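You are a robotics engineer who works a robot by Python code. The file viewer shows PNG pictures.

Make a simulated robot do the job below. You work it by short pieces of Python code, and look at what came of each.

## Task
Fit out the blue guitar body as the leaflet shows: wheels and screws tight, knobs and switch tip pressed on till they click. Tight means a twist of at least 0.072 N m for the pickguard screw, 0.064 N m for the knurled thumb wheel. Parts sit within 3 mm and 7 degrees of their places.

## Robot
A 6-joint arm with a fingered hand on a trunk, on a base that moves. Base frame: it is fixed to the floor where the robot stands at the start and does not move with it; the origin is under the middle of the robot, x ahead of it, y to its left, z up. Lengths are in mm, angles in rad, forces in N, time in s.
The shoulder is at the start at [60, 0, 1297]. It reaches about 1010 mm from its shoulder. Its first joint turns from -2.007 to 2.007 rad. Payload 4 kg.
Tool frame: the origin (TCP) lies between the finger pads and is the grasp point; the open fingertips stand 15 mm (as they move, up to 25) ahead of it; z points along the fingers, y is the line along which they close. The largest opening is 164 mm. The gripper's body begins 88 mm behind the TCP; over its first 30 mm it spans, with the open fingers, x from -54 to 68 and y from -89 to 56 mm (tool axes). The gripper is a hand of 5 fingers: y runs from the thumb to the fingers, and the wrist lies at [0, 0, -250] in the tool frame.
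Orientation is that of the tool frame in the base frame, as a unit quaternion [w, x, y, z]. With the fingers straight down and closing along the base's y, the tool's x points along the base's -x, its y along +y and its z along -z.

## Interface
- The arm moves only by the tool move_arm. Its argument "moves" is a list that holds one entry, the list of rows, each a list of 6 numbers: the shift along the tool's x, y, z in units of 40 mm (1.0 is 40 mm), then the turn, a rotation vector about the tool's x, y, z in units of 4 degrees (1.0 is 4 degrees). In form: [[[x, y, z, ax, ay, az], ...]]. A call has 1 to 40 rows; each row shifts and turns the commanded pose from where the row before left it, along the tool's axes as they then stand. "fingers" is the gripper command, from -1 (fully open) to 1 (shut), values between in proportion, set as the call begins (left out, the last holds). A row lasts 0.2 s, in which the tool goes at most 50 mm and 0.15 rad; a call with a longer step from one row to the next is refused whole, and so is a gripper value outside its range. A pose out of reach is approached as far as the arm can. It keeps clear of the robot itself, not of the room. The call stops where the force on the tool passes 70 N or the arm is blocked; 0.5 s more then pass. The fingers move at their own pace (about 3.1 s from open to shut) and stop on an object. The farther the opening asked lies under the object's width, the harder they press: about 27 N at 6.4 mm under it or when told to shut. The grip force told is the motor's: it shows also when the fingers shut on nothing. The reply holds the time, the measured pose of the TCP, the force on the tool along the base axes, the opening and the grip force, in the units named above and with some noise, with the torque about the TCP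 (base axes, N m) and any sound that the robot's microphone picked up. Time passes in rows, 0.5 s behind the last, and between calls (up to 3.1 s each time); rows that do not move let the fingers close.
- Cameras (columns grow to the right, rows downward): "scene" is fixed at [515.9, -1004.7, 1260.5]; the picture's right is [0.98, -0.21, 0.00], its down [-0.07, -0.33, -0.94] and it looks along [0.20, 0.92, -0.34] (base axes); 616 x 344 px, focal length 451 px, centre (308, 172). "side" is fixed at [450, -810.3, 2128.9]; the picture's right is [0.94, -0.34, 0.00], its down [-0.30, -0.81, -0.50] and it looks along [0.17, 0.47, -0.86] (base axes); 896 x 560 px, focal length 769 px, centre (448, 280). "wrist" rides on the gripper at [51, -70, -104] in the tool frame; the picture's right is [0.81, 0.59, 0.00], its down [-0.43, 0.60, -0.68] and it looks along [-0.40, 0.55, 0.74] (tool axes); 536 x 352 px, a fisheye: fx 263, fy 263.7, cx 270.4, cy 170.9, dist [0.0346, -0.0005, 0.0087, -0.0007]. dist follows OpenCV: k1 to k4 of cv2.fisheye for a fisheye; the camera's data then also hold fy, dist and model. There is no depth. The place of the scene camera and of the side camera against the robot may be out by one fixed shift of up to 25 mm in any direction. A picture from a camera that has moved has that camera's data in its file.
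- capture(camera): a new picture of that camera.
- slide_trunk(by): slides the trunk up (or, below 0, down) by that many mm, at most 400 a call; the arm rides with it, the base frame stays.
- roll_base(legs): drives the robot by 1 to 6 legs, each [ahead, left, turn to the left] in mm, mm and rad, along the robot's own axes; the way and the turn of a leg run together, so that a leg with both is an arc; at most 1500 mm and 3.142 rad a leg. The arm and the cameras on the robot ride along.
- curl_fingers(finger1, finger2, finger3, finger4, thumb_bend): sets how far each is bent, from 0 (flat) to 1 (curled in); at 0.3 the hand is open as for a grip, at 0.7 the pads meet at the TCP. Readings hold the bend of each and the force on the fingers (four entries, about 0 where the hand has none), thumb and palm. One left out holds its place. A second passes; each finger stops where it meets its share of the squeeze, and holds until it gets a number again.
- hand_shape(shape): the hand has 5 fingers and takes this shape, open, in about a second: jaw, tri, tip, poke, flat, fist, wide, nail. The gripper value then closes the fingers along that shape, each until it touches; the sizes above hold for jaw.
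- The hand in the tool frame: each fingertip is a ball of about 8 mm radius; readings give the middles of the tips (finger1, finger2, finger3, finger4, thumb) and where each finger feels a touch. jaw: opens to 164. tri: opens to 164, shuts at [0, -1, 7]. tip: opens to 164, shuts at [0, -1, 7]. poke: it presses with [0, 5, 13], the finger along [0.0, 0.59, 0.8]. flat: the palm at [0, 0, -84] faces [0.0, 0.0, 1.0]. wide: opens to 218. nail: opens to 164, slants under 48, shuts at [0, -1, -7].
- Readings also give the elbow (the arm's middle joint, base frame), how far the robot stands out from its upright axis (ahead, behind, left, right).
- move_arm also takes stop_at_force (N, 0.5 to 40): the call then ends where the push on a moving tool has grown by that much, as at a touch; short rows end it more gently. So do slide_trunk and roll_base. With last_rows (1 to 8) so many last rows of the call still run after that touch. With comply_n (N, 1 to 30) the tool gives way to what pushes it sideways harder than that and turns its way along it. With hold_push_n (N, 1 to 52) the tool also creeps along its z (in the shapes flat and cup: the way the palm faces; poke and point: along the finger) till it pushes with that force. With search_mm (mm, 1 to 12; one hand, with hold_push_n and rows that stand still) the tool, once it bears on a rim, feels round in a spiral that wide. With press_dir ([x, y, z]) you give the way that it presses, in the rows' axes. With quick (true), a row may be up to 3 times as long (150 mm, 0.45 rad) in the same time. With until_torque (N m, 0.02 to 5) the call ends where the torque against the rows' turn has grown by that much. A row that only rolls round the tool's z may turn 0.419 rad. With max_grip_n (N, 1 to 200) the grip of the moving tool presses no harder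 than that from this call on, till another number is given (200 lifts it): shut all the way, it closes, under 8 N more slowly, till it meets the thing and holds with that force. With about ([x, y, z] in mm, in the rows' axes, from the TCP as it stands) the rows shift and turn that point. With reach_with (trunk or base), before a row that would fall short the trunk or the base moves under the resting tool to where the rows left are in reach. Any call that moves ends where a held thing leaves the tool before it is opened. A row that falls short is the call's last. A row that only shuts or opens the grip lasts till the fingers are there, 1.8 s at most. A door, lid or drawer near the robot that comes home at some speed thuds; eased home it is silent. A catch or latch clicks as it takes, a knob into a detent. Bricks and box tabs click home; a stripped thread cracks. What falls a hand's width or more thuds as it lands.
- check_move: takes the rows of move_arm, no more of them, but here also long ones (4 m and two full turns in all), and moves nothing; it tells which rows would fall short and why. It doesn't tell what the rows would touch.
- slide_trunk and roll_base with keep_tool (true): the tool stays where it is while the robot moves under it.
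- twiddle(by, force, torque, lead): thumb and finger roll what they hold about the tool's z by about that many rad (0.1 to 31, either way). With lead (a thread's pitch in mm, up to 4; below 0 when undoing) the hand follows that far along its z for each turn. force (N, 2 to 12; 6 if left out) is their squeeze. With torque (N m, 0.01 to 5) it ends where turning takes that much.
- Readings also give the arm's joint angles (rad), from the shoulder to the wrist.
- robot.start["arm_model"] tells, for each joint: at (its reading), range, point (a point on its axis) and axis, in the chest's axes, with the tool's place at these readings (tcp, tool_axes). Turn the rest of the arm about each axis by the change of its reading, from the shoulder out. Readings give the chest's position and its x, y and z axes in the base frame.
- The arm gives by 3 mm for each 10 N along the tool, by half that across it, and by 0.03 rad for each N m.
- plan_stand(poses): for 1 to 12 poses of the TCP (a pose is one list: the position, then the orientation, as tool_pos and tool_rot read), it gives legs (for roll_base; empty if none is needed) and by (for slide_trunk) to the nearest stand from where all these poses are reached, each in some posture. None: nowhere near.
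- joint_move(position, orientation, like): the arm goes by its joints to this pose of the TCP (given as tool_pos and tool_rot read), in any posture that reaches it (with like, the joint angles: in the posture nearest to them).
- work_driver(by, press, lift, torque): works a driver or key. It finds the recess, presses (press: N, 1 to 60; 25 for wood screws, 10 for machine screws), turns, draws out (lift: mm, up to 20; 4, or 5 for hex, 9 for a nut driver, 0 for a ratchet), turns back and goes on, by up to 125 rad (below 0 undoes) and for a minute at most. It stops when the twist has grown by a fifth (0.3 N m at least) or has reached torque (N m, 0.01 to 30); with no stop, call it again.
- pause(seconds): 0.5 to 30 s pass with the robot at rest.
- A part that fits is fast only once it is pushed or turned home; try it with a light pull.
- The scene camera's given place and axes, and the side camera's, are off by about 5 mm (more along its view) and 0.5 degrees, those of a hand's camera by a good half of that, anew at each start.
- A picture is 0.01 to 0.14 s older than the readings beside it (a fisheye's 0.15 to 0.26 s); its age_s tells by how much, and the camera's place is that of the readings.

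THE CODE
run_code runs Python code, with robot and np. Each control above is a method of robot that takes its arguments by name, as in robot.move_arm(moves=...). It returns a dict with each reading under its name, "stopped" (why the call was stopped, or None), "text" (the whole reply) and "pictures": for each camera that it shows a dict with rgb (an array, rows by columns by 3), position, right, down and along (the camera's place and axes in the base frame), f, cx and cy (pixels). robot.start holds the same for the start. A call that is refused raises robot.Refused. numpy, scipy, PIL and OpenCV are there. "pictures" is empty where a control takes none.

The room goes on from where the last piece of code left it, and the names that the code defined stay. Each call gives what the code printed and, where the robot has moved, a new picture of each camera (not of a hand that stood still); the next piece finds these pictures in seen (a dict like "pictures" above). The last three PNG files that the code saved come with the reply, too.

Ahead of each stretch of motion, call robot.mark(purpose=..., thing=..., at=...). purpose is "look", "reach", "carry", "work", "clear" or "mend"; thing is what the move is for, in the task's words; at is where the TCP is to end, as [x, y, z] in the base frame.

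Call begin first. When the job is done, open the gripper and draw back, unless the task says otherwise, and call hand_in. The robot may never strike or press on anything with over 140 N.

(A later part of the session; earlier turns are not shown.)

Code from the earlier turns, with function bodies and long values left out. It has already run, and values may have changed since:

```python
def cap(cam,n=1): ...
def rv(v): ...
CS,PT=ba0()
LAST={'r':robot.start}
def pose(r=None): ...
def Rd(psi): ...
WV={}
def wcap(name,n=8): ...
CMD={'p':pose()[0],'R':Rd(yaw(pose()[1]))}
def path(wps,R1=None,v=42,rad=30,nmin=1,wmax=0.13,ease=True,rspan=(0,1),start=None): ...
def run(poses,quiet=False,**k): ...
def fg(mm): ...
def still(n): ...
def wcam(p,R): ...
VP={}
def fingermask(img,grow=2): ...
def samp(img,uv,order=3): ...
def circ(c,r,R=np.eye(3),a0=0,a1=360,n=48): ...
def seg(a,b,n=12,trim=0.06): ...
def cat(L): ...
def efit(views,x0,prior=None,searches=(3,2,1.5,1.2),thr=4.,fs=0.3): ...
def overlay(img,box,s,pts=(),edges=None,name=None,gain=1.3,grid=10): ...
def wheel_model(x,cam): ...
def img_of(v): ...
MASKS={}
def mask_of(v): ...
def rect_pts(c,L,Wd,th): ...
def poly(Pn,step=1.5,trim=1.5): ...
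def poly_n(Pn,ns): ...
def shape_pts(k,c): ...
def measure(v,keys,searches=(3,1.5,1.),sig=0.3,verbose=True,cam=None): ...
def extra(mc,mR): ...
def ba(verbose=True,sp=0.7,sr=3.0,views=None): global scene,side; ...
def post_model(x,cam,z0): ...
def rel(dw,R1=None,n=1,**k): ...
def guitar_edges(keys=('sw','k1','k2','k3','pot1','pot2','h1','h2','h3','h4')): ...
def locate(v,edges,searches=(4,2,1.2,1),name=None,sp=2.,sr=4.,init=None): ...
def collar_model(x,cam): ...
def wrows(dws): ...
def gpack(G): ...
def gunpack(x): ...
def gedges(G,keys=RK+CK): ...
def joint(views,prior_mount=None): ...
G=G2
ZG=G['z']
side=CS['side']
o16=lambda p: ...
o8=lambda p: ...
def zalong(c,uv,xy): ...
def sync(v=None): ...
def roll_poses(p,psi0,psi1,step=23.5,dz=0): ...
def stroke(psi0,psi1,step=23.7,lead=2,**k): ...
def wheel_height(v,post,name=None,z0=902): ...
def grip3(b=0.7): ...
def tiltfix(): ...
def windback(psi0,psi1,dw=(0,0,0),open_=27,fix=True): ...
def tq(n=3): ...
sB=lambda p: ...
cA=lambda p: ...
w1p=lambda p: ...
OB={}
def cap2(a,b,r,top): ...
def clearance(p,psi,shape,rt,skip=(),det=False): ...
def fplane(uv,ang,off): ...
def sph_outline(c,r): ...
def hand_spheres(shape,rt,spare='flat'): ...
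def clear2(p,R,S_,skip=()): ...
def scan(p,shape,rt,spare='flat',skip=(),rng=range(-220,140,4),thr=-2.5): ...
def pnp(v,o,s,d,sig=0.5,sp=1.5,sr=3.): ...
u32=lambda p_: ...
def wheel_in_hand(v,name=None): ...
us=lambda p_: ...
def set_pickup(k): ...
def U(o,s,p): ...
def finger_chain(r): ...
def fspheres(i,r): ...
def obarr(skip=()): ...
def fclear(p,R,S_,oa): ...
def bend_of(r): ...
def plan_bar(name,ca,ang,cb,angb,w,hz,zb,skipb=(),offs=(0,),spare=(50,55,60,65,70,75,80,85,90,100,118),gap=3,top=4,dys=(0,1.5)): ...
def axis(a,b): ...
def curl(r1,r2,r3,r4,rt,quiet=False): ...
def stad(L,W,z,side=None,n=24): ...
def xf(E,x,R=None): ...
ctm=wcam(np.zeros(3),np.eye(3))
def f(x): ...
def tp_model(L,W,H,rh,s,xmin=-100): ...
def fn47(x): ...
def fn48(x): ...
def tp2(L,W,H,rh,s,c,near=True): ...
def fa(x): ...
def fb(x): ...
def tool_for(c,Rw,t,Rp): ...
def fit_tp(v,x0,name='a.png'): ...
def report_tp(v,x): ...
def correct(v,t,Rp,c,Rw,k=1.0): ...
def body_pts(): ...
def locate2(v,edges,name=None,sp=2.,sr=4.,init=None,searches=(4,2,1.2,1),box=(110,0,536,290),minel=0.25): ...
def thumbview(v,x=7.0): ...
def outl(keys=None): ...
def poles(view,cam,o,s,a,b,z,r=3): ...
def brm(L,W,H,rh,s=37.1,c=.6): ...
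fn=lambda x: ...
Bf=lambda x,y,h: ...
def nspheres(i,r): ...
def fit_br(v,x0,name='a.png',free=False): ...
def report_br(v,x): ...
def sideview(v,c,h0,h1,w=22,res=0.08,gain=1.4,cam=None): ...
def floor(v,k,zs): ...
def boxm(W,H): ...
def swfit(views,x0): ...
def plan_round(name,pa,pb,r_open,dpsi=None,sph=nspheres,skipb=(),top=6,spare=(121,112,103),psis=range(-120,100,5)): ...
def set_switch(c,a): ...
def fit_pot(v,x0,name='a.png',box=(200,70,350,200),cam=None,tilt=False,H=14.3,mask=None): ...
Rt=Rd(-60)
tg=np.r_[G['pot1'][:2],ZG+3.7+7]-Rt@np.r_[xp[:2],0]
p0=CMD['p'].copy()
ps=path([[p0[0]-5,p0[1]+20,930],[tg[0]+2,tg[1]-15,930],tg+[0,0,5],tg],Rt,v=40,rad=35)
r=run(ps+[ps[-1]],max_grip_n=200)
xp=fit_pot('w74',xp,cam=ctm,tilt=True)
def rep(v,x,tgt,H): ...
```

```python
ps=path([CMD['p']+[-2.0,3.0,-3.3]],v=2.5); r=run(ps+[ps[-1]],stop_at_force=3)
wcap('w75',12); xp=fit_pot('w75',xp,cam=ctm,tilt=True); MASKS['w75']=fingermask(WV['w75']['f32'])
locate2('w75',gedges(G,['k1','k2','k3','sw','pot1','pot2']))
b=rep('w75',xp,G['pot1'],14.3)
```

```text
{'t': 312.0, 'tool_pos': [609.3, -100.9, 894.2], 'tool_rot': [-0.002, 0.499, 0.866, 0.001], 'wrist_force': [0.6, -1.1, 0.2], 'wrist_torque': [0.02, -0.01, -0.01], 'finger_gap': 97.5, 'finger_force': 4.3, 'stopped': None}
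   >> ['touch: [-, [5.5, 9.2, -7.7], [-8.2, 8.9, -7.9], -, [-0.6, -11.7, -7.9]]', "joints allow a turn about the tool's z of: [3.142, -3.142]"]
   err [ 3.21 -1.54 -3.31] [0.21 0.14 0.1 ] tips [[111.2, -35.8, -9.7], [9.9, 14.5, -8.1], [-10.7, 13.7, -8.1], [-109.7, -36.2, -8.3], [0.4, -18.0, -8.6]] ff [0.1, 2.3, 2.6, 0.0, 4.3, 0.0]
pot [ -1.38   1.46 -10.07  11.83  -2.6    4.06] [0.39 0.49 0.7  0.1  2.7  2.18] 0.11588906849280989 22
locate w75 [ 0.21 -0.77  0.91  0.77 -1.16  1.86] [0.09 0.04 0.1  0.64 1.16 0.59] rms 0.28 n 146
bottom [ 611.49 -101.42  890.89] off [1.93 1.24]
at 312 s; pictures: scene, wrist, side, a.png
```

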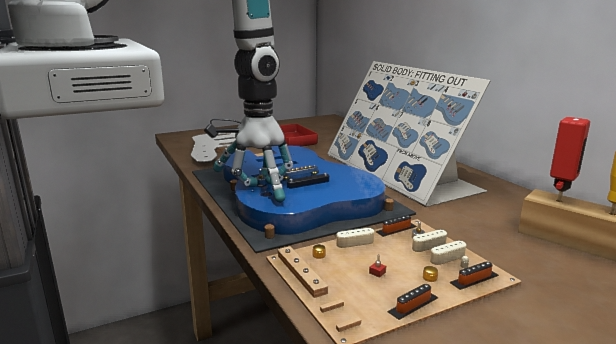

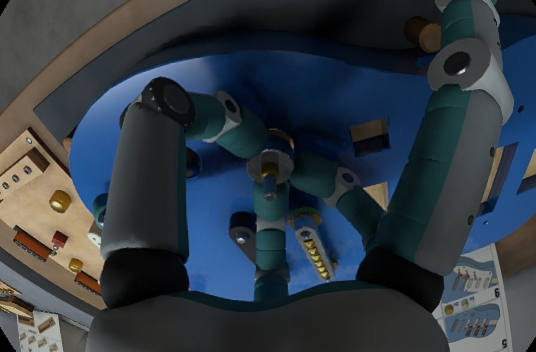

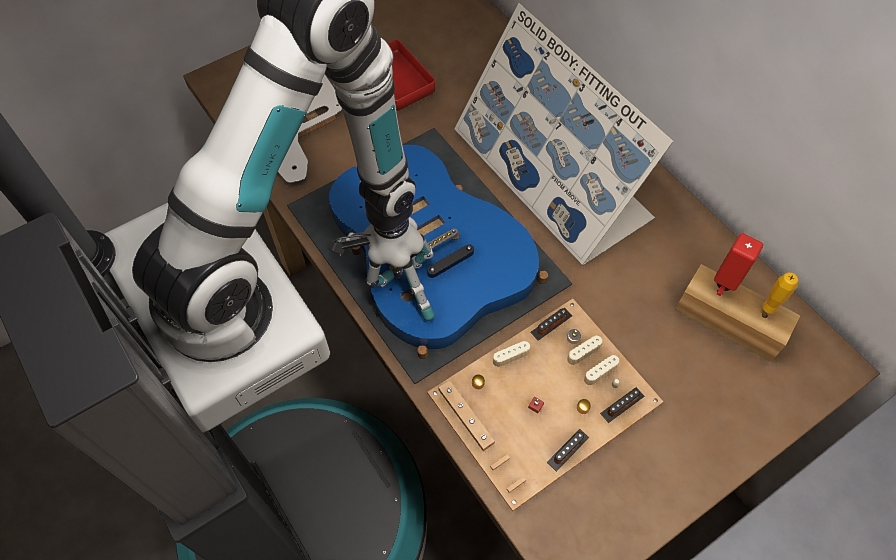

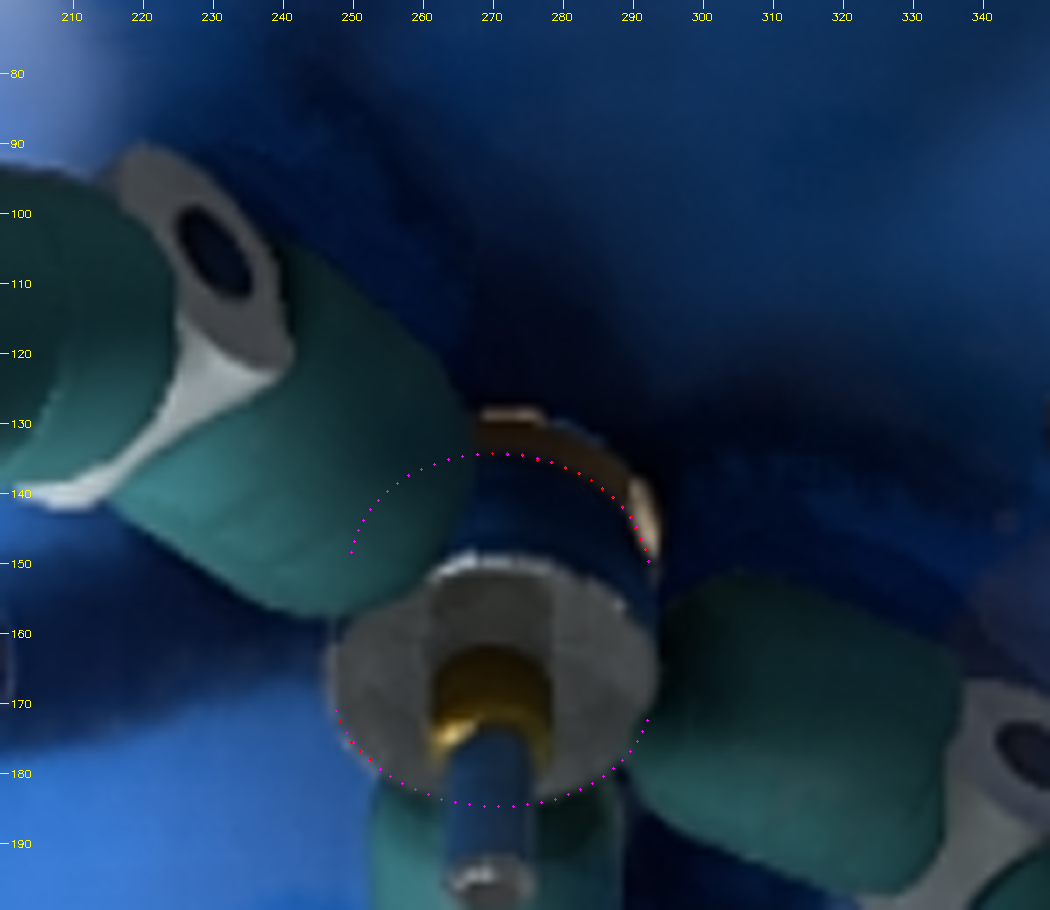

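```python
ps=path([CMD['p']+[-1.6,-0.7,0.2]],nmin=2); r=run(ps+[ps[-1]],stop_at_force=3)
wcap('w76',12); xp=fit_pot('w76',xp,cam=ctm,tilt=True); MASKS['w76']=fingermask(WV['w76']['f32'])
locate2('w76',gedges(G,['k1','k2','k3','sw','pot1','pot2']))
b=rep('w76',xp,G['pot1'],14.3)
```

```text
{'t': 312.8, 'tool_pos': [606.9, -100.9, 896.2], 'tool_rot': [-0.001, 0.499, 0.866, 0.002], 'wrist_force': [0.1, 0.2, -0.3], 'wrist_torque': [0.04, 0.0, 0.02], 'finger_gap': 97.5, 'finger_force': 4.9, 'stopped': None}
   >> ['touch: [-, [5.5, 8.9, -7.9], [-8.2, 9.8, -7.5], -, [-1.4, -12.2, -7.9]]', "joints allow a turn about the tool's z of: [3.142, -3.142]"]
   err [ 2.41 -0.84 -1.51] [ 0.26 -0.02  0.1 ] tips [[111.2, -35.8, -9.7], [9.9, 14.5, -8.1], [-10.7, 13.7, -8.1], [-109.7, -36.2, -8.3], [0.4, -18.0, -8.6]] ff [0.0, 2.2, 2.5, 0.1, 4.3, 0.1]
pot [-1.44  1.46 -9.89 11.79 -2.93  3.22] [0.4  0.49 0.71 0.1  2.84 2.25] 0.18179862226474888 20
locate w76 [ 0.61  0.16  0.25 -2.29  0.96  0.35] [0.09 0.05 0.12 0.68 1.14 0.56] rms 0.28 n 133
bottom [ 609.62 -100.63  892.05] off [0.07 2.04]
at 313 s; pictures: scene, wrist, side, a.png
```

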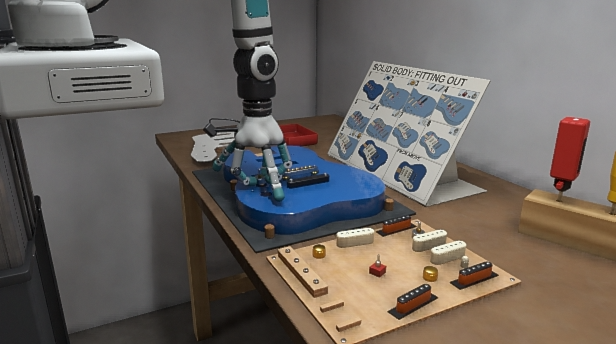

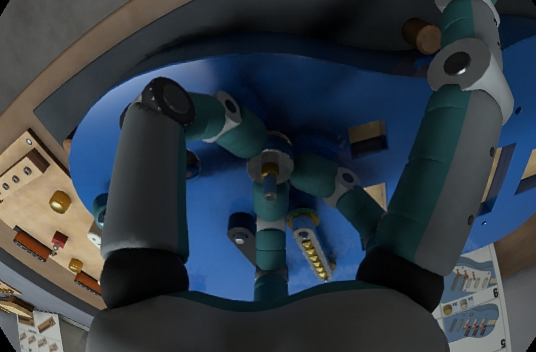

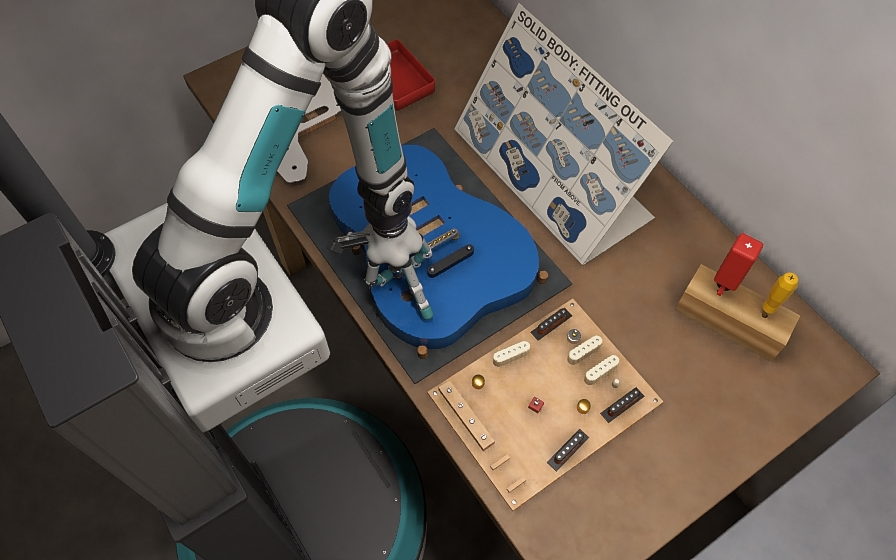

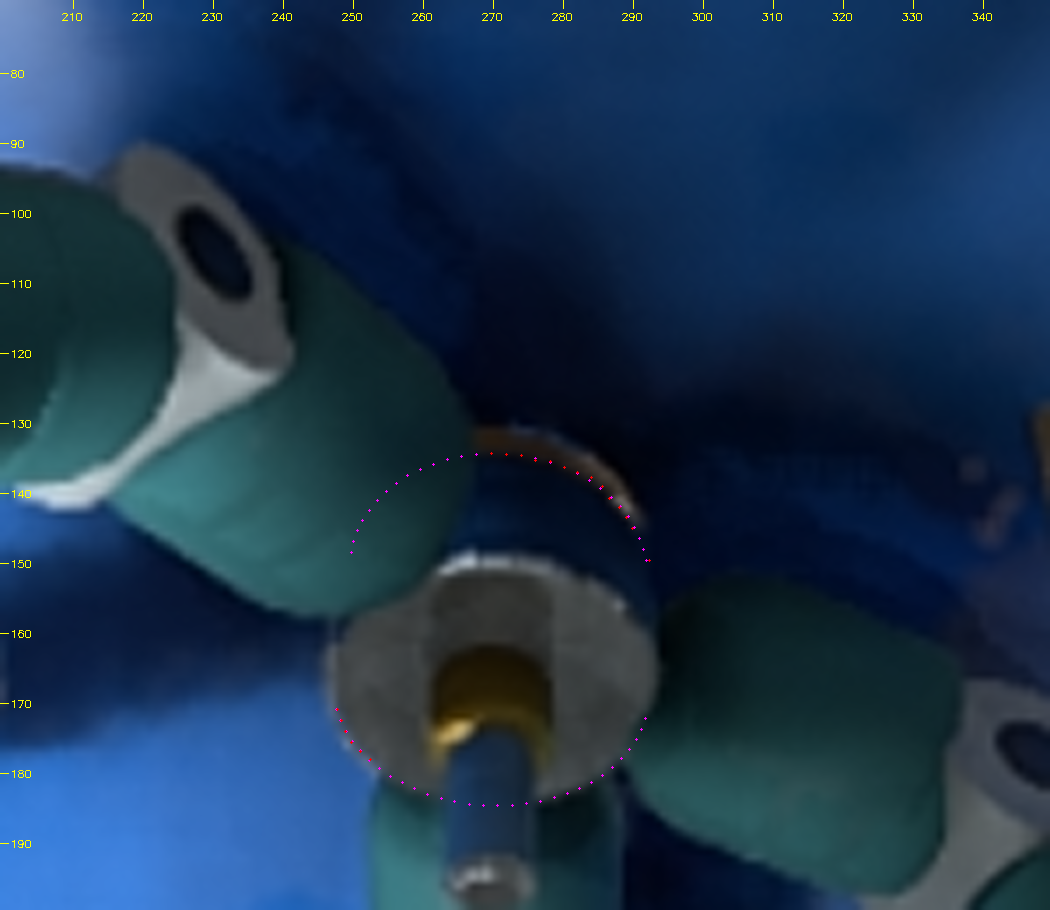

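```python
a=CMD['p']+[0,-1.2,0]; ps=path([a],nmin=2); ps+=path([a+[-.3,0,-5.5]],v=1.0,ease=False,start=ps[-1]); r=run(ps,stop_at_force=2.5)
wcap('w77',12); xp=fit_pot('w77',xp,cam=ctm,tilt=True); MASKS['w77']=fingermask(WV['w77']['f32'])
locate2('w77',gedges(G,['k1','k2','k3','sw','pot2']))
b=rep('w77',xp,G['pot1'],14.3)
```

```text
{'t': 315.2, 'tool_pos': [606.0, -103.0, 891.8], 'tool_rot': [-0.002, 0.499, 0.866, 0.001], 'wrist_force': [-0.7, 0.2, 0.7], 'wrist_torque': [-0.01, 0.01, -0.02], 'finger_gap': 97.6, 'finger_force': 5.2, 'stopped': "stopped in row 8: the force on the tool changed by as much as was asked; the commanded pose now lies on the row's line, as far along as the tool got"}
   >> ['touch: [-, [5.5, 9.5, -7.8], [-8.0, 9.2, -8.1], -, [-0.7, -12.3, -7.8]]', "joints allow a turn about the tool's z of: [3.142, -3.142]", "stopped in row 8: the force on the tool changed by as much as was asked; the commanded pose now lies on the row's line, as far along as the tool got"]
   err [0. 0. 0.] [0.21 0.14 0.1 ] tips [[111.2, -35.8, -9.7], [9.9, 14.5, -8.1], [-10.7, 13.7, -8.1], [-109.7, -36.2, -8.3], [0.4, -18.0, -8.6]] ff [0.0, 2.8, 2.7, 0.1, 4.9, 0.0]
pot [ -0.3    1.63 -11.99  12.13  -0.79   2.84] [0.4  0.49 0.71 0.11 2.79 2.23] 0.3027361001694617 22
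locate w77 [ 1.26  0.92  0.22 -1.28 -0.17  0.18] [0.1  0.05 0.12 0.7  1.14 0.6 ] rms 0.26 n 139
bottom [ 608.7  -101.11  889.72] off [-0.85  1.56]
at 315 s; pictures: scene, wrist, side, a.png
```

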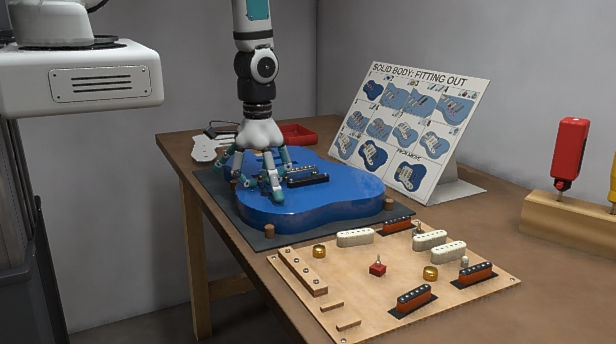

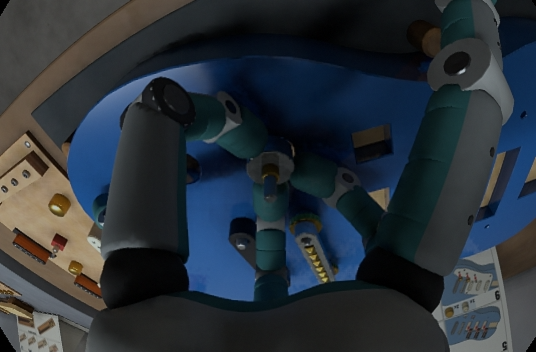

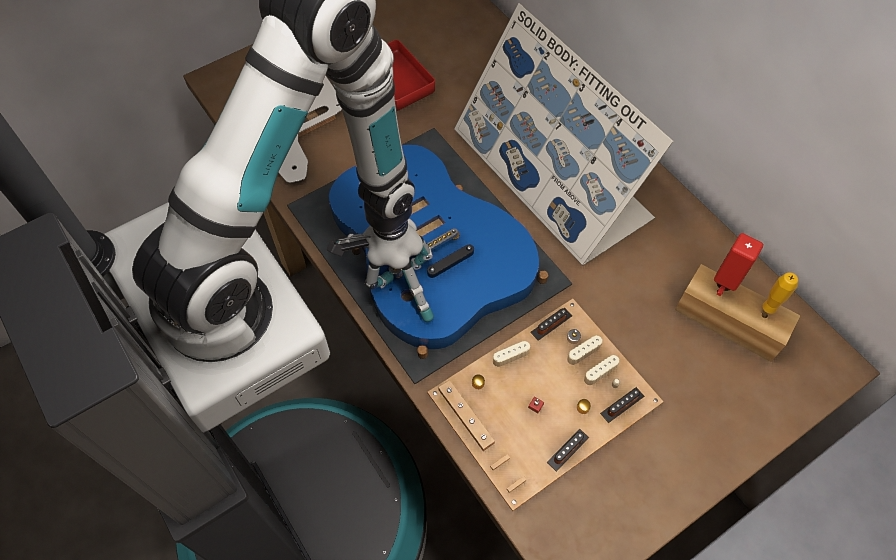

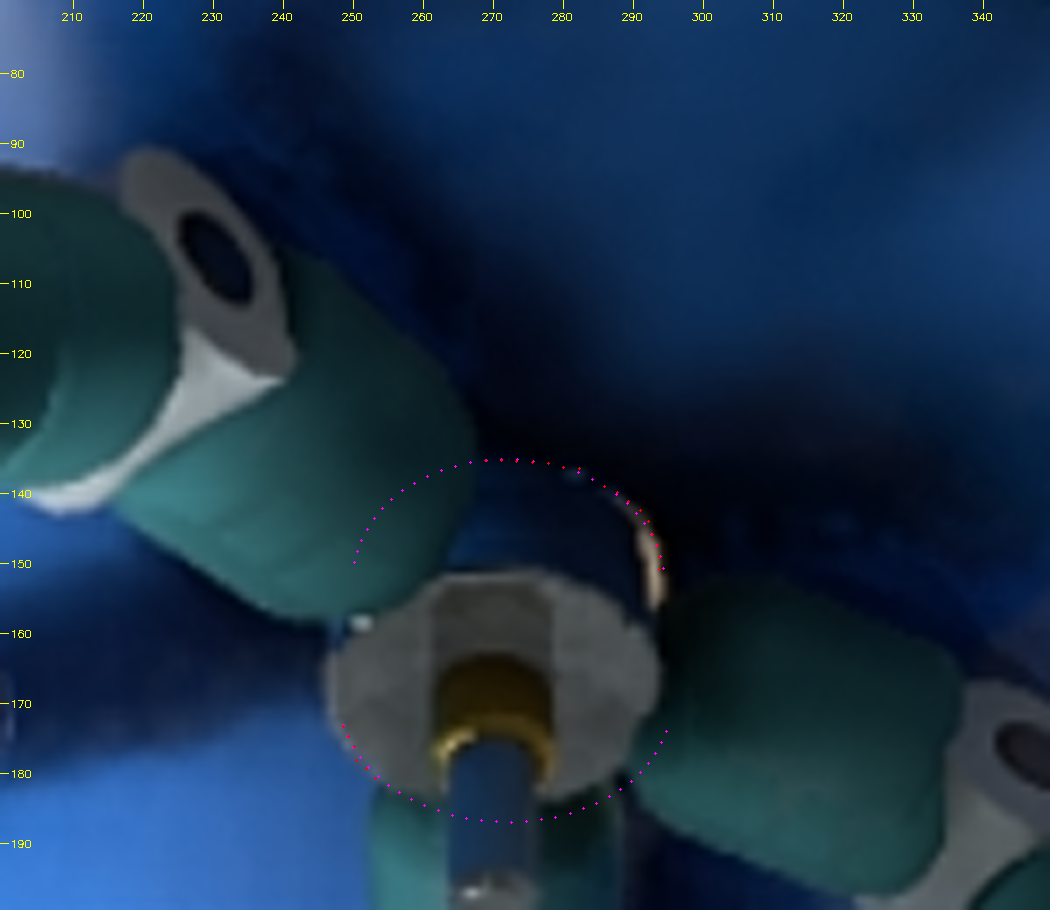

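```python
ps=path([CMD['p']+[1.0,.2,0],CMD['p']+[1.0,.2,-1.2]],nmin=4,rad=.5); r=run(ps,stop_at_force=3)
wcap('w78',12); MASKS['w78']=fingermask(WV['w78']['f32'])
locate2('w78',gedges(G,['k1','k2','k3','sw','pot2']))
overlay(WV['w78']['f32'],(220,100,330,210),9,[CS['w78'].proj(gedges(G,['pot1'])[0])],name='a.png',gain=2.5); print(VP['w78'][0])
```

```text
{'t': 316.1, 'tool_pos': [607.6, -102.3, 890.8], 'tool_rot': [-0.002, 0.499, 0.866, 0.001], 'wrist_force': [-0.6, -1.1, 2.3], 'wrist_torque': [-0.02, 0.04, 0.01], 'finger_gap': 97.6, 'finger_force': 5.5, 'stopped': None}
   >> ['touch: [-, [6.3, 8.9, -7.6], [-7.8, 8.8, -7.4], -, [-0.5, -12.2, -8.2]]', "joints allow a turn about the tool's z of: [3.142, -3.142]"]
   err [0.6 0.5 0.2] [0.21 0.14 0.1 ] tips [[111.2, -35.8, -9.7], [9.9, 14.5, -8.1], [-10.7, 13.7, -8.1], [-109.7, -36.2, -8.3], [0.4, -18.0, -8.6]] ff [0.1, 2.6, 2.8, 0.0, 5.3, 0.0]
locate w78 [ 0.48  0.45  0.46 -0.22  0.33  0.72] [0.1  0.05 0.11 0.68 1.12 0.59] rms 0.23 n 135
[ 608.08 -101.85  891.26]
at 316 s; pictures: scene, wrist, side, a.png
```

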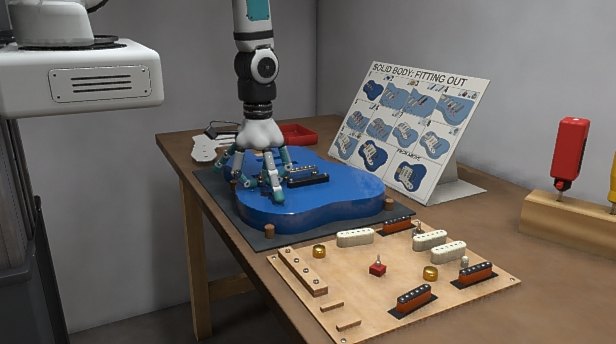

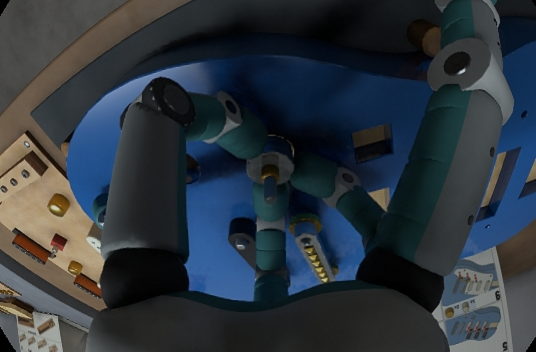

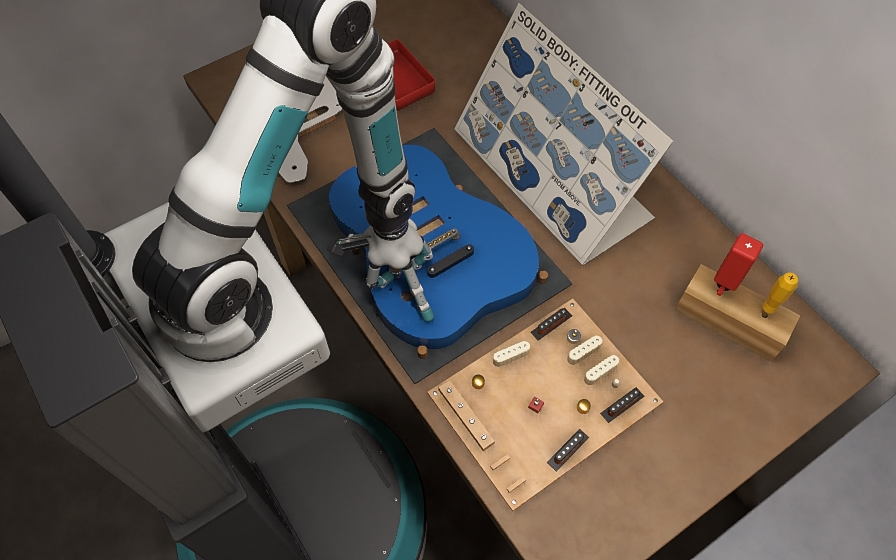

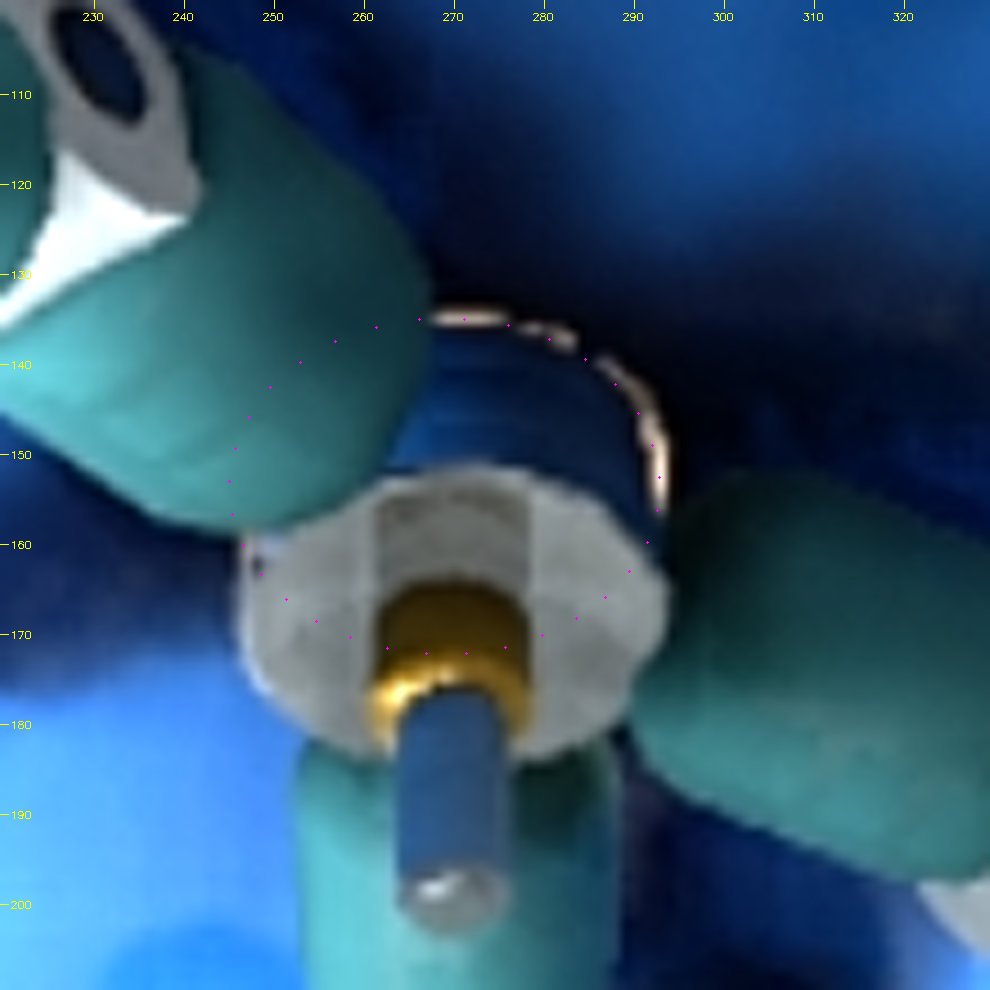

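```python
robot.mark(purpose='clear',thing='pot',at=[608,-102,925])
ps=still(1)+path([CMD['p']+[0,0,2]],nmin=2); r=run(ps,fingers=fg(33))
wcap('w79',12); MASKS['w79']=fingermask(WV['w79']['f32'])
locate2('w79',gedges(G,['k1','k2','k3','sw','pot2']))
c_=np.r_[G['pot1'][:2],ZG]
overlay(WV['w79']['f32'],(220,100,330,210),9,[CS['w79'].proj(gedges(G,['pot1'])[0]),CS['w79'].proj(circ(c_+[0,0,20],3,n=16)[0])],name='a.png',gain=2.5); print(VP['w79'][0])
```

```text
{'t': 318.0, 'tool_pos': [608.0, -102.1, 892.3], 'tool_rot': [-0.001, 0.499, 0.866, 0.001], 'wrist_force': [-0.2, 0.6, 0.4], 'wrist_torque': [-0.04, 0.02, 0.01], 'finger_gap': 32.0, 'finger_force': 0.1, 'stopped': None}
   >> ['touch: [-, -, -, [-107.6, -34.8, 0.3], -]', "joints allow a turn about the tool's z of: [3.142, -3.142]"]
   err [ 1.   0.7 -0.3] [0.16 0.04 0.1 ] tips [[111.2, -35.8, -9.7], [14.6, 19.1, -8.8], [-13.5, 19.2, -8.4], [-107.9, -35.4, -6.2], [0.8, -24.4, -7.3]] ff [0.1, 0.0, 0.0, 0.4, 0.1, 0.1]
locate w79 [ 0.76 -0.05 -1.11  1.12  1.66  0.95] [0.1  0.05 0.1  0.63 1.12 0.57] rms 0.26 n 148
[ 608.76 -102.15  891.19]
at 318 s; pictures: scene, wrist, side, a.png
```

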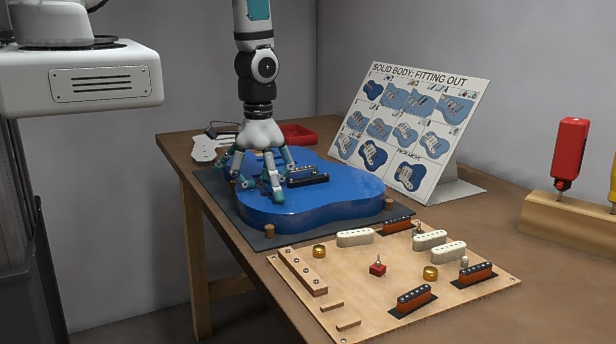

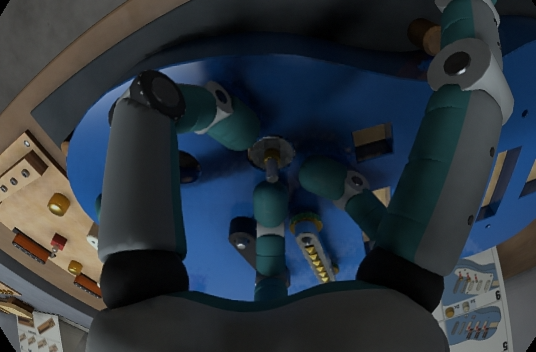

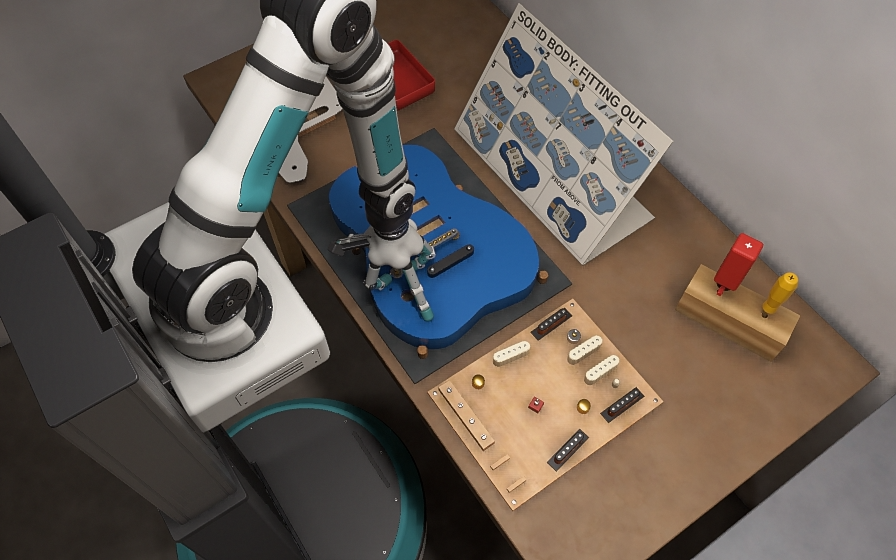

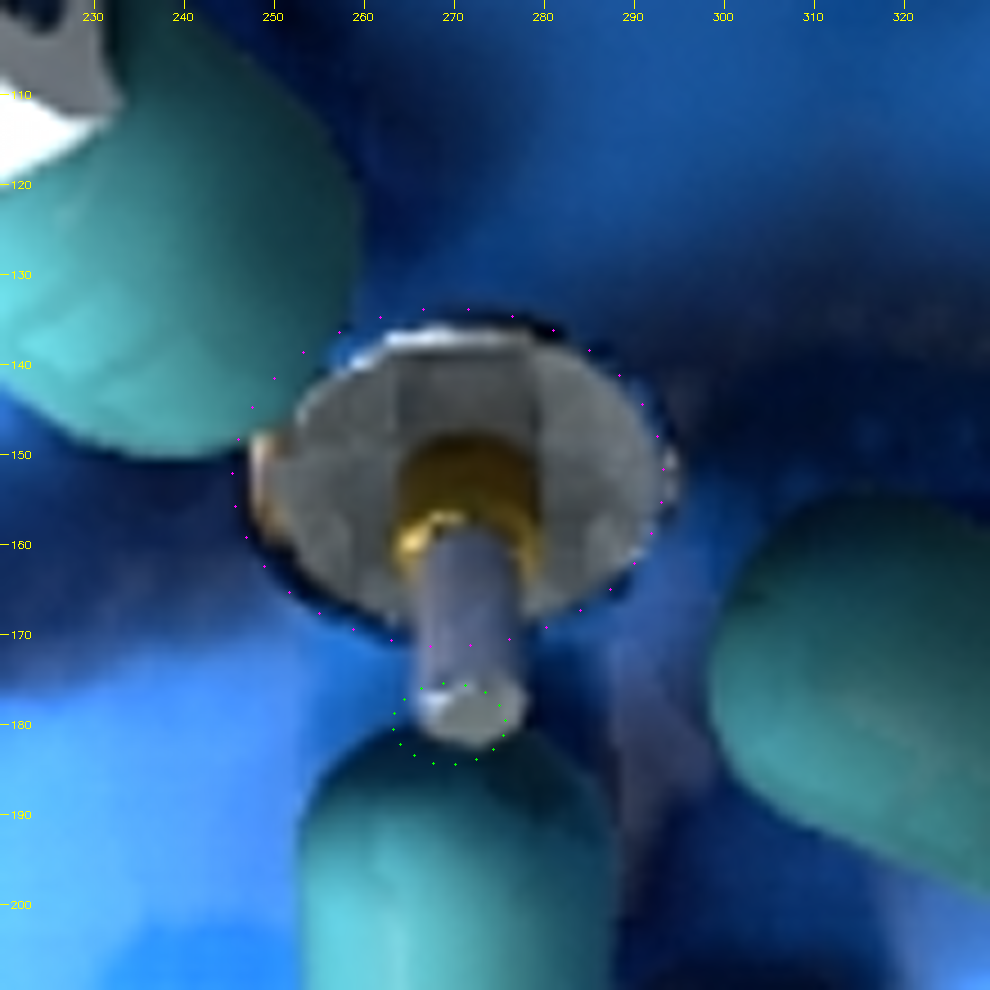

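```python
OB.pop('potN'); OB['pot1p']=[cap2(G['pot1'],G['pot1'],4.5,896.5),cap2(G['pot1'],G['pot1'],4,910)]
oa=obarr(('switch',)); ob=obarr(('switch','body'))
for p_ in (32,34,36,38,40):
    q_=np.r_[PT['swc'][:2],849]+Rd(p_)@[0,1.5,0]
    print(p_,[fclear(q_,Rd(p_),S_,oa) for S_ in [nspheres(i,25) for i in (4,1,2)]],[[fclear(q_,Rd(p_),fspheres(i,r_),oa) for r_ in (120,112,104)] for i in (0,3)])
for p_ in (-75.6,14.4,-165.6):
    q_=np.r_[G['sw'][:2],891.3]+Rd(p_)@[0,1.5,0]
    print(p_,[fclear(q_,Rd(p_),S_,ob) for S_ in [nspheres(i,25) for i in (4,1,2)]],[[fclear(q_,Rd(p_),fspheres(i,r_),ob) for r_ in (120,112,104)] for i in (0,3)])
```

```text
32 [(18.0, 'pickA'), (34.8, 'knobN'), (22.2, 'cover1')] [[(12.6, 'rails'), (7.0, 'rails'), (3.9, 'rails')], [(-4.9, 'cover3'), (-4.7, 'cover3'), (-2.6, 'cover3')]]
34 [(18.3, 'pickA'), (36.3, 'knobN'), (22.0, 'cover1')] [[(9.7, 'rails'), (10.2, 'rails'), (7.4, 'rails')], [(-0.9, 'cover3'), (-1.0, 'cover3'), (0.6, 'cover3')]]
36 [(18.8, 'pickA'), (37.9, 'knobN'), (21.9, 'cover1')] [[(7.2, 'rails'), (10.2, 'rails'), (10.8, 'rails')], [(3.1, 'cover3'), (2.8, 'cover3'), (3.9, 'cover3')]]
38 [(19.5, 'pickA'), (37.7, 'strip'), (21.8, 'cover1')] [[(5.3, 'rails'), (8.6, 'rails'), (14.3, 'rails')], [(0.3, 'cover2'), (1.2, 'cover2'), (3.5, 'cover2')]]
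40 [(20.4, 'pickA'), (36.7, 'strip'), (21.8, 'cover1')] [[(4.4, 'rails'), (7.7, 'rails'), (15.2, 'rails')], [(-3.6, 'cover2'), (-2.4, 'cover2'), (0.6, 'cover2')]]
-75.6 [(43.6, 'pot1p'), (51.4, 'post1'), (2.7, 'bridgep')] [[(114.7, 'pot1p'), (114.7, 'pot1p'), (114.7, 'pot1p')], [(30.1, 'pot1p'), (26.6, 'pot1p'), (22.9, 'pot1p')]]
14.4 [(0.5, 'pot1p'), (64.1, 'pot1p'), (60.4, 'post1')] [[(68.1, 'pot1p'), (66.8, 'pot1p'), (65.4, 'pot1p')], [(-0.9, 'post2'), (3.8, 'bridgep'), (5.8, 'bridgep')]]
-165.6 [(66.7, 'pot1p'), (-2.1, 'bridgep'), (9.3, 'pot1p')] [[(65.3, 'bridgep'), (63.9, 'bridgep'), (62.6, 'bridgep')], [(92.7, 'pot1p'), (91.8, 'pot1p'), (90.9, 'pot1p')]]
at 318 s; pictures: none, as the robot has not moved
```

```python
p0=CMD['p'].copy(); Rt=Rd(36.5); gsw=np.r_[PT['swc'][:2],849.3]+Rt@[0,1.5,0]; tg=gsw+[0,0,27]
robot.mark(purpose='reach',thing='red switch',at=list(gsw))
ps=path([p0+[0,0,20]],v=10,ease=False); ps+=path([p0+[0,0,42],[tg[0]-12,tg[1]+25,925],tg+[0,0,12],tg],Rt,v=34,rad=35,rspan=(0.05,.8),start=ps[-1])
r=run(ps+[ps[-1]],fingers=fg(34))
wcap('w80'); x,V,D=swfit(['w80'],[758,-417.2,37.9,19.9,12.25]); c=wcam(*WV['w80']['pose'])
overlay(WV['w80']['f32'],(60,60,370,300),4,[c.proj(V[0][2](x)[1]),c.proj(outl(['cover2','cover3']))],D[0],name='a.png',gain=1.4)
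S1=cap('side',8); overlay(S1['f32'],(520,310,660,420),8,[side.proj(outl(['cover2','cover3','potF'])),side.proj(pose()[0]+np.array(LAST['r']['fingertips'])@pose()[1].T)],name='b.png',gain=1.1)
```

```text
{'t': 323.6, 'tool_pos': [758.0, -415.5, 877.5], 'tool_rot': [0.002, -0.312, 0.95, 0.001], 'wrist_force': [0.2, -0.7, 0.5], 'wrist_torque': [0.01, -0.02, 0.01], 'finger_gap': 33.8, 'finger_force': 0.1, 'stopped': None}
   >> ["joints allow a turn about the tool's z of: [5.585, -0.349]"]
   err [0.99 0.69 1.2 ] [ 0.18 -0.18 -0.14] tips [[111.9, -36.6, -11.3], [14.6, 19.7, -8.0], [-13.8, 20.5, -7.7], [-113.9, -35.5, -10.3], [0.2, -25.1, -7.7]] ff [0.1, 0.0, 0.0, 0.0, 0.1, 0.0]
['w80'] [ 757.42 -415.36   38.63   20.06   12.45] [0.06 0.14 0.53 0.14 0.25] 0.29044919370814837
at 324 s; pictures: scene, wrist, side, a.png, b.png
```

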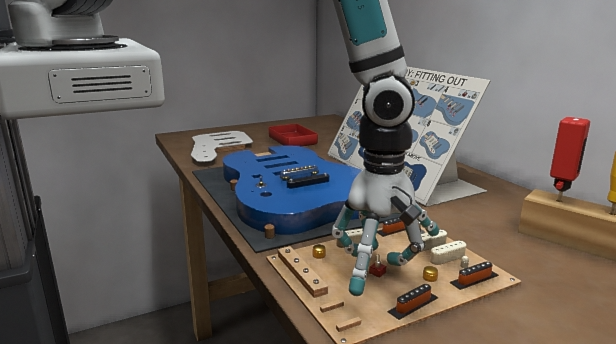

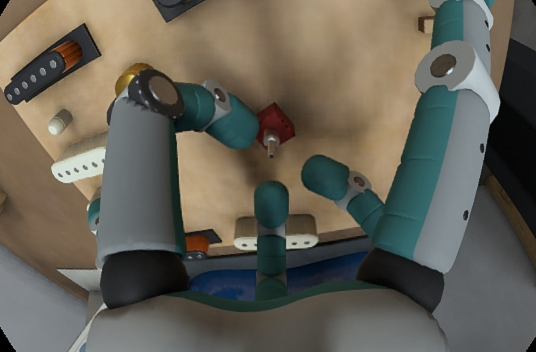

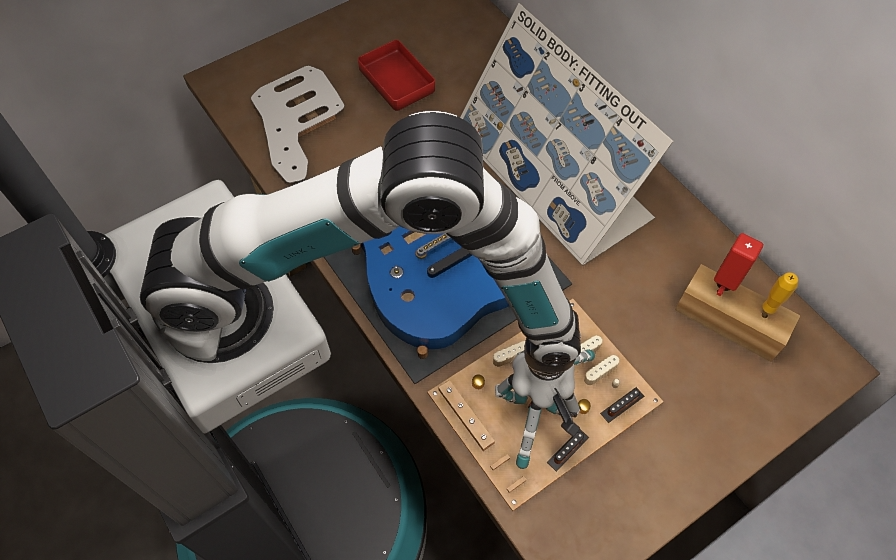

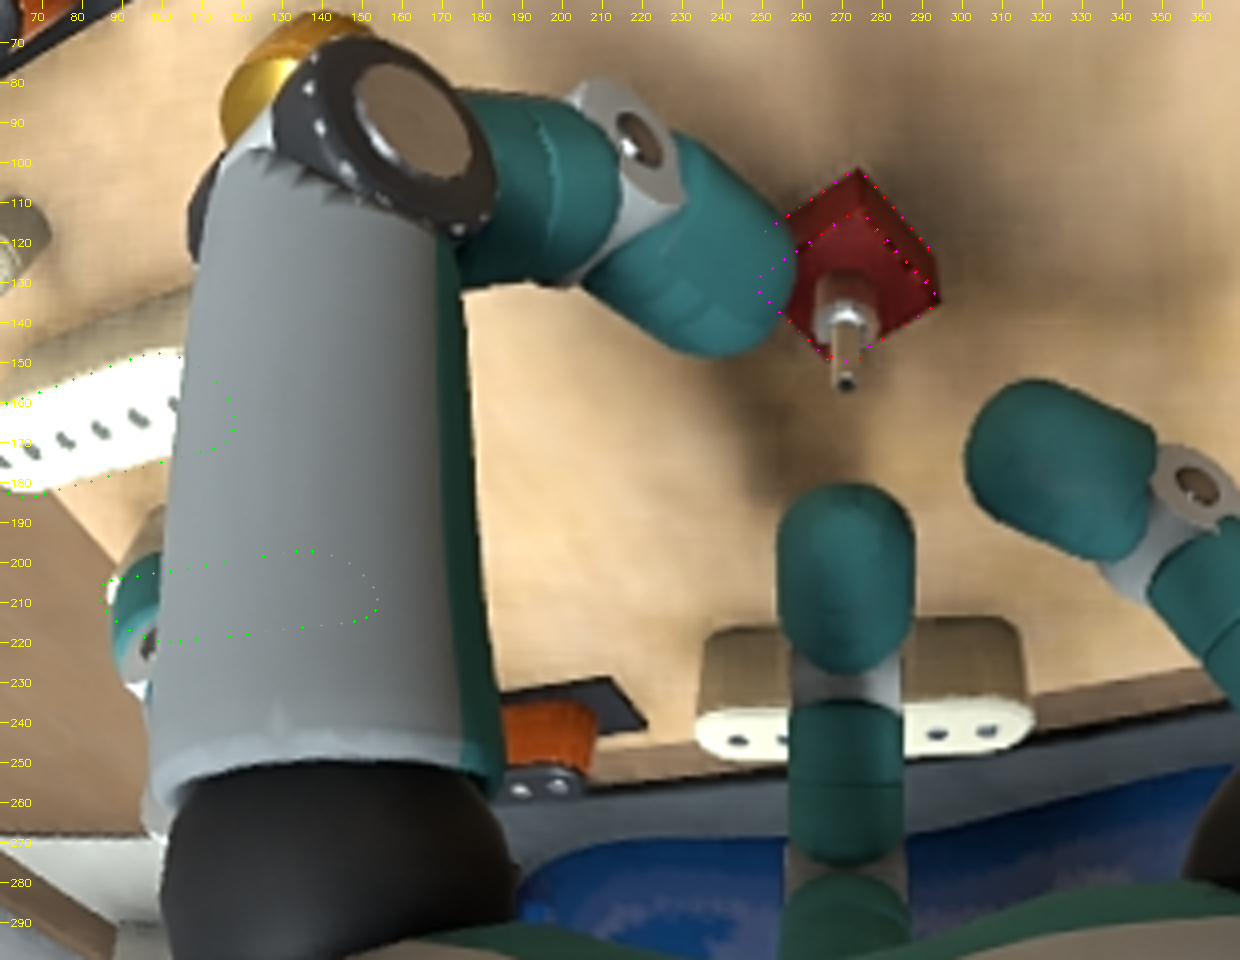

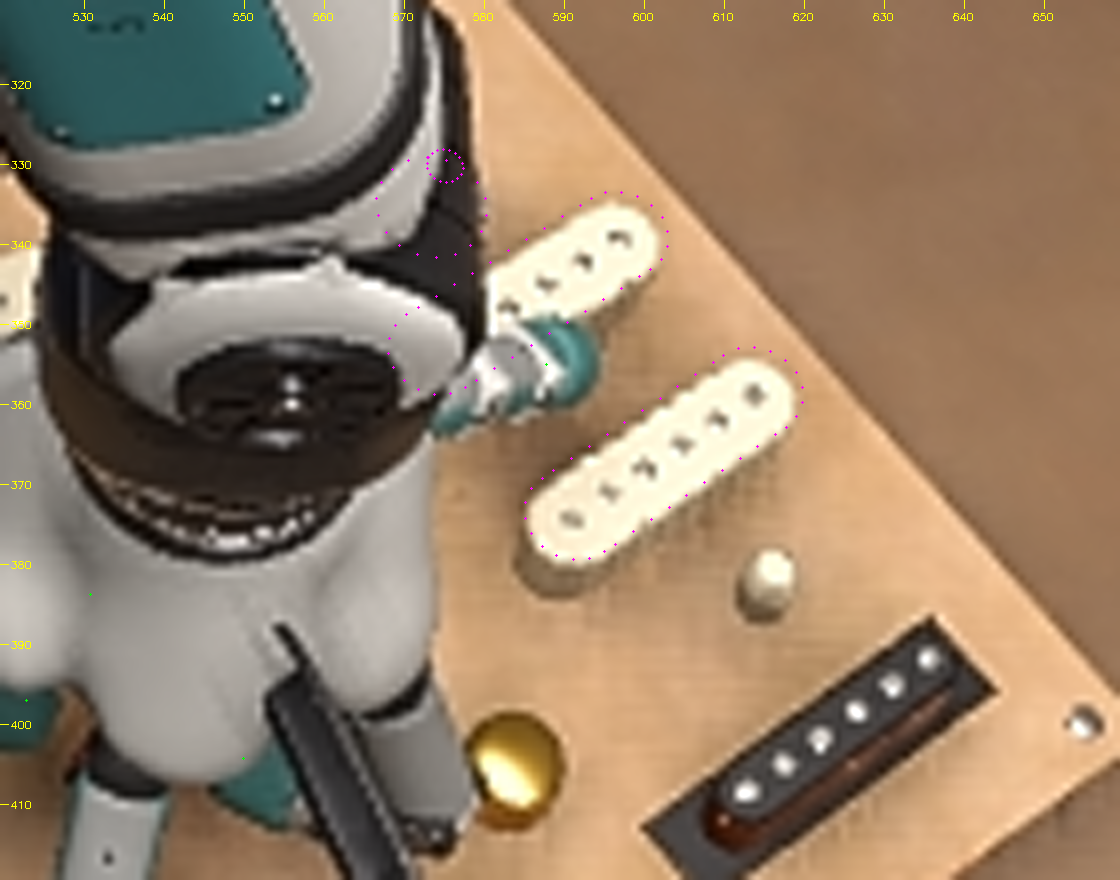

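```python
a=CMD['p']+[-.9,.7,0]; ps=path([[a[0],a[1],866],[a[0],a[1],850.5]],v=5,rad=3); r=run(ps+[ps[-1]],stop_at_force=3)
def fit_sw(v,x0,name='a.png',W=19.9,H=12.25,box=(210,95,340,205),lever=True,pr=(3,3,2,8,8,10),mask=None):
    img=WV[v]['f32']; m=fingermask(img,3)
    if mask is not None: m=m|mask
    t=[np.array(q) for q in rect_pts([0,0,0],W,W,0)]; R_=rv(np.array(x0[3:6])/100); cc=R_.T@(ctm.c-np.array(x0[:3])); L=[]
    for i in range(4):
        a,b=t[i],t[(i+1)%4]; L.append(seg(a*.985+[0,0,.15],b*.985+[0,0,.15],12,.08))
        if ((a+b)/2)[:2]@cc[:2]>200: L.append(seg(a+[0,0,H],b+[0,0,H],12,.08))
    e=np.r_[-cc[1],cc[0],0]/np.hypot(*cc[:2])
    for s in (1,-1): L+=[seg(e*s*1.9+[0,0,-13],e*s*1.9+[0,0,-20.5],6),seg(e*s*4.2+[0,0,-1],e*s*4.2+[0,0,-7.5],6)]
    M_=cat(L); fn=lambda x:(ctm,)+xf(M_,x); x0=np.array(x0,float)
    x,sd,D,rms=efit([(np.clip(img*1.5,0,300),m,fn)],x0,prior=lambda x:(x-x0)/np.array(pr)*2,searches=(4,2.5,1.5,1),thr=4); print('sw',x,sd,rms,D[0][1].sum())
    if name: overlay(img,box,9,[ctm.proj(fn(x)[1])],D[0],name=name,gain=1.8)
    return x
wcap('w81'); xs=fit_sw('w81',[0,-1.3,pose()[0][2]-857.55,0,0,-3])
```

```text
{'t': 325.6, 'tool_pos': [758.4, -414.3, 850.2], 'tool_rot': [0.002, -0.312, 0.95, 0.001], 'wrist_force': [-0.3, 0.4, 0.0], 'wrist_torque': [0.01, -0.01, -0.01], 'finger_gap': 33.8, 'finger_force': 0.2, 'stopped': None}
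   >> ["joints allow a turn about the tool's z of: [5.585, -0.349]"]
   err [ 2.29  1.19 -0.3 ] [ 0.18 -0.18 -0.14] tips [[111.9, -36.6, -11.3], [14.6, 19.7, -8.0], [-13.8, 20.5, -7.7], [-113.9, -35.5, -10.3], [0.2, -25.1, -7.7]] ff [0.0, 0.1, 0.0, 0.0, 0.0, 0.0]
sw [ 1.69 -2.05 -7.76 -2.02 -0.45 -6.03] [0.12 0.16 0.25 0.61 0.47 0.61] 0.3132154968675495 84
at 326 s; pictures: scene, wrist, side, a.png
```

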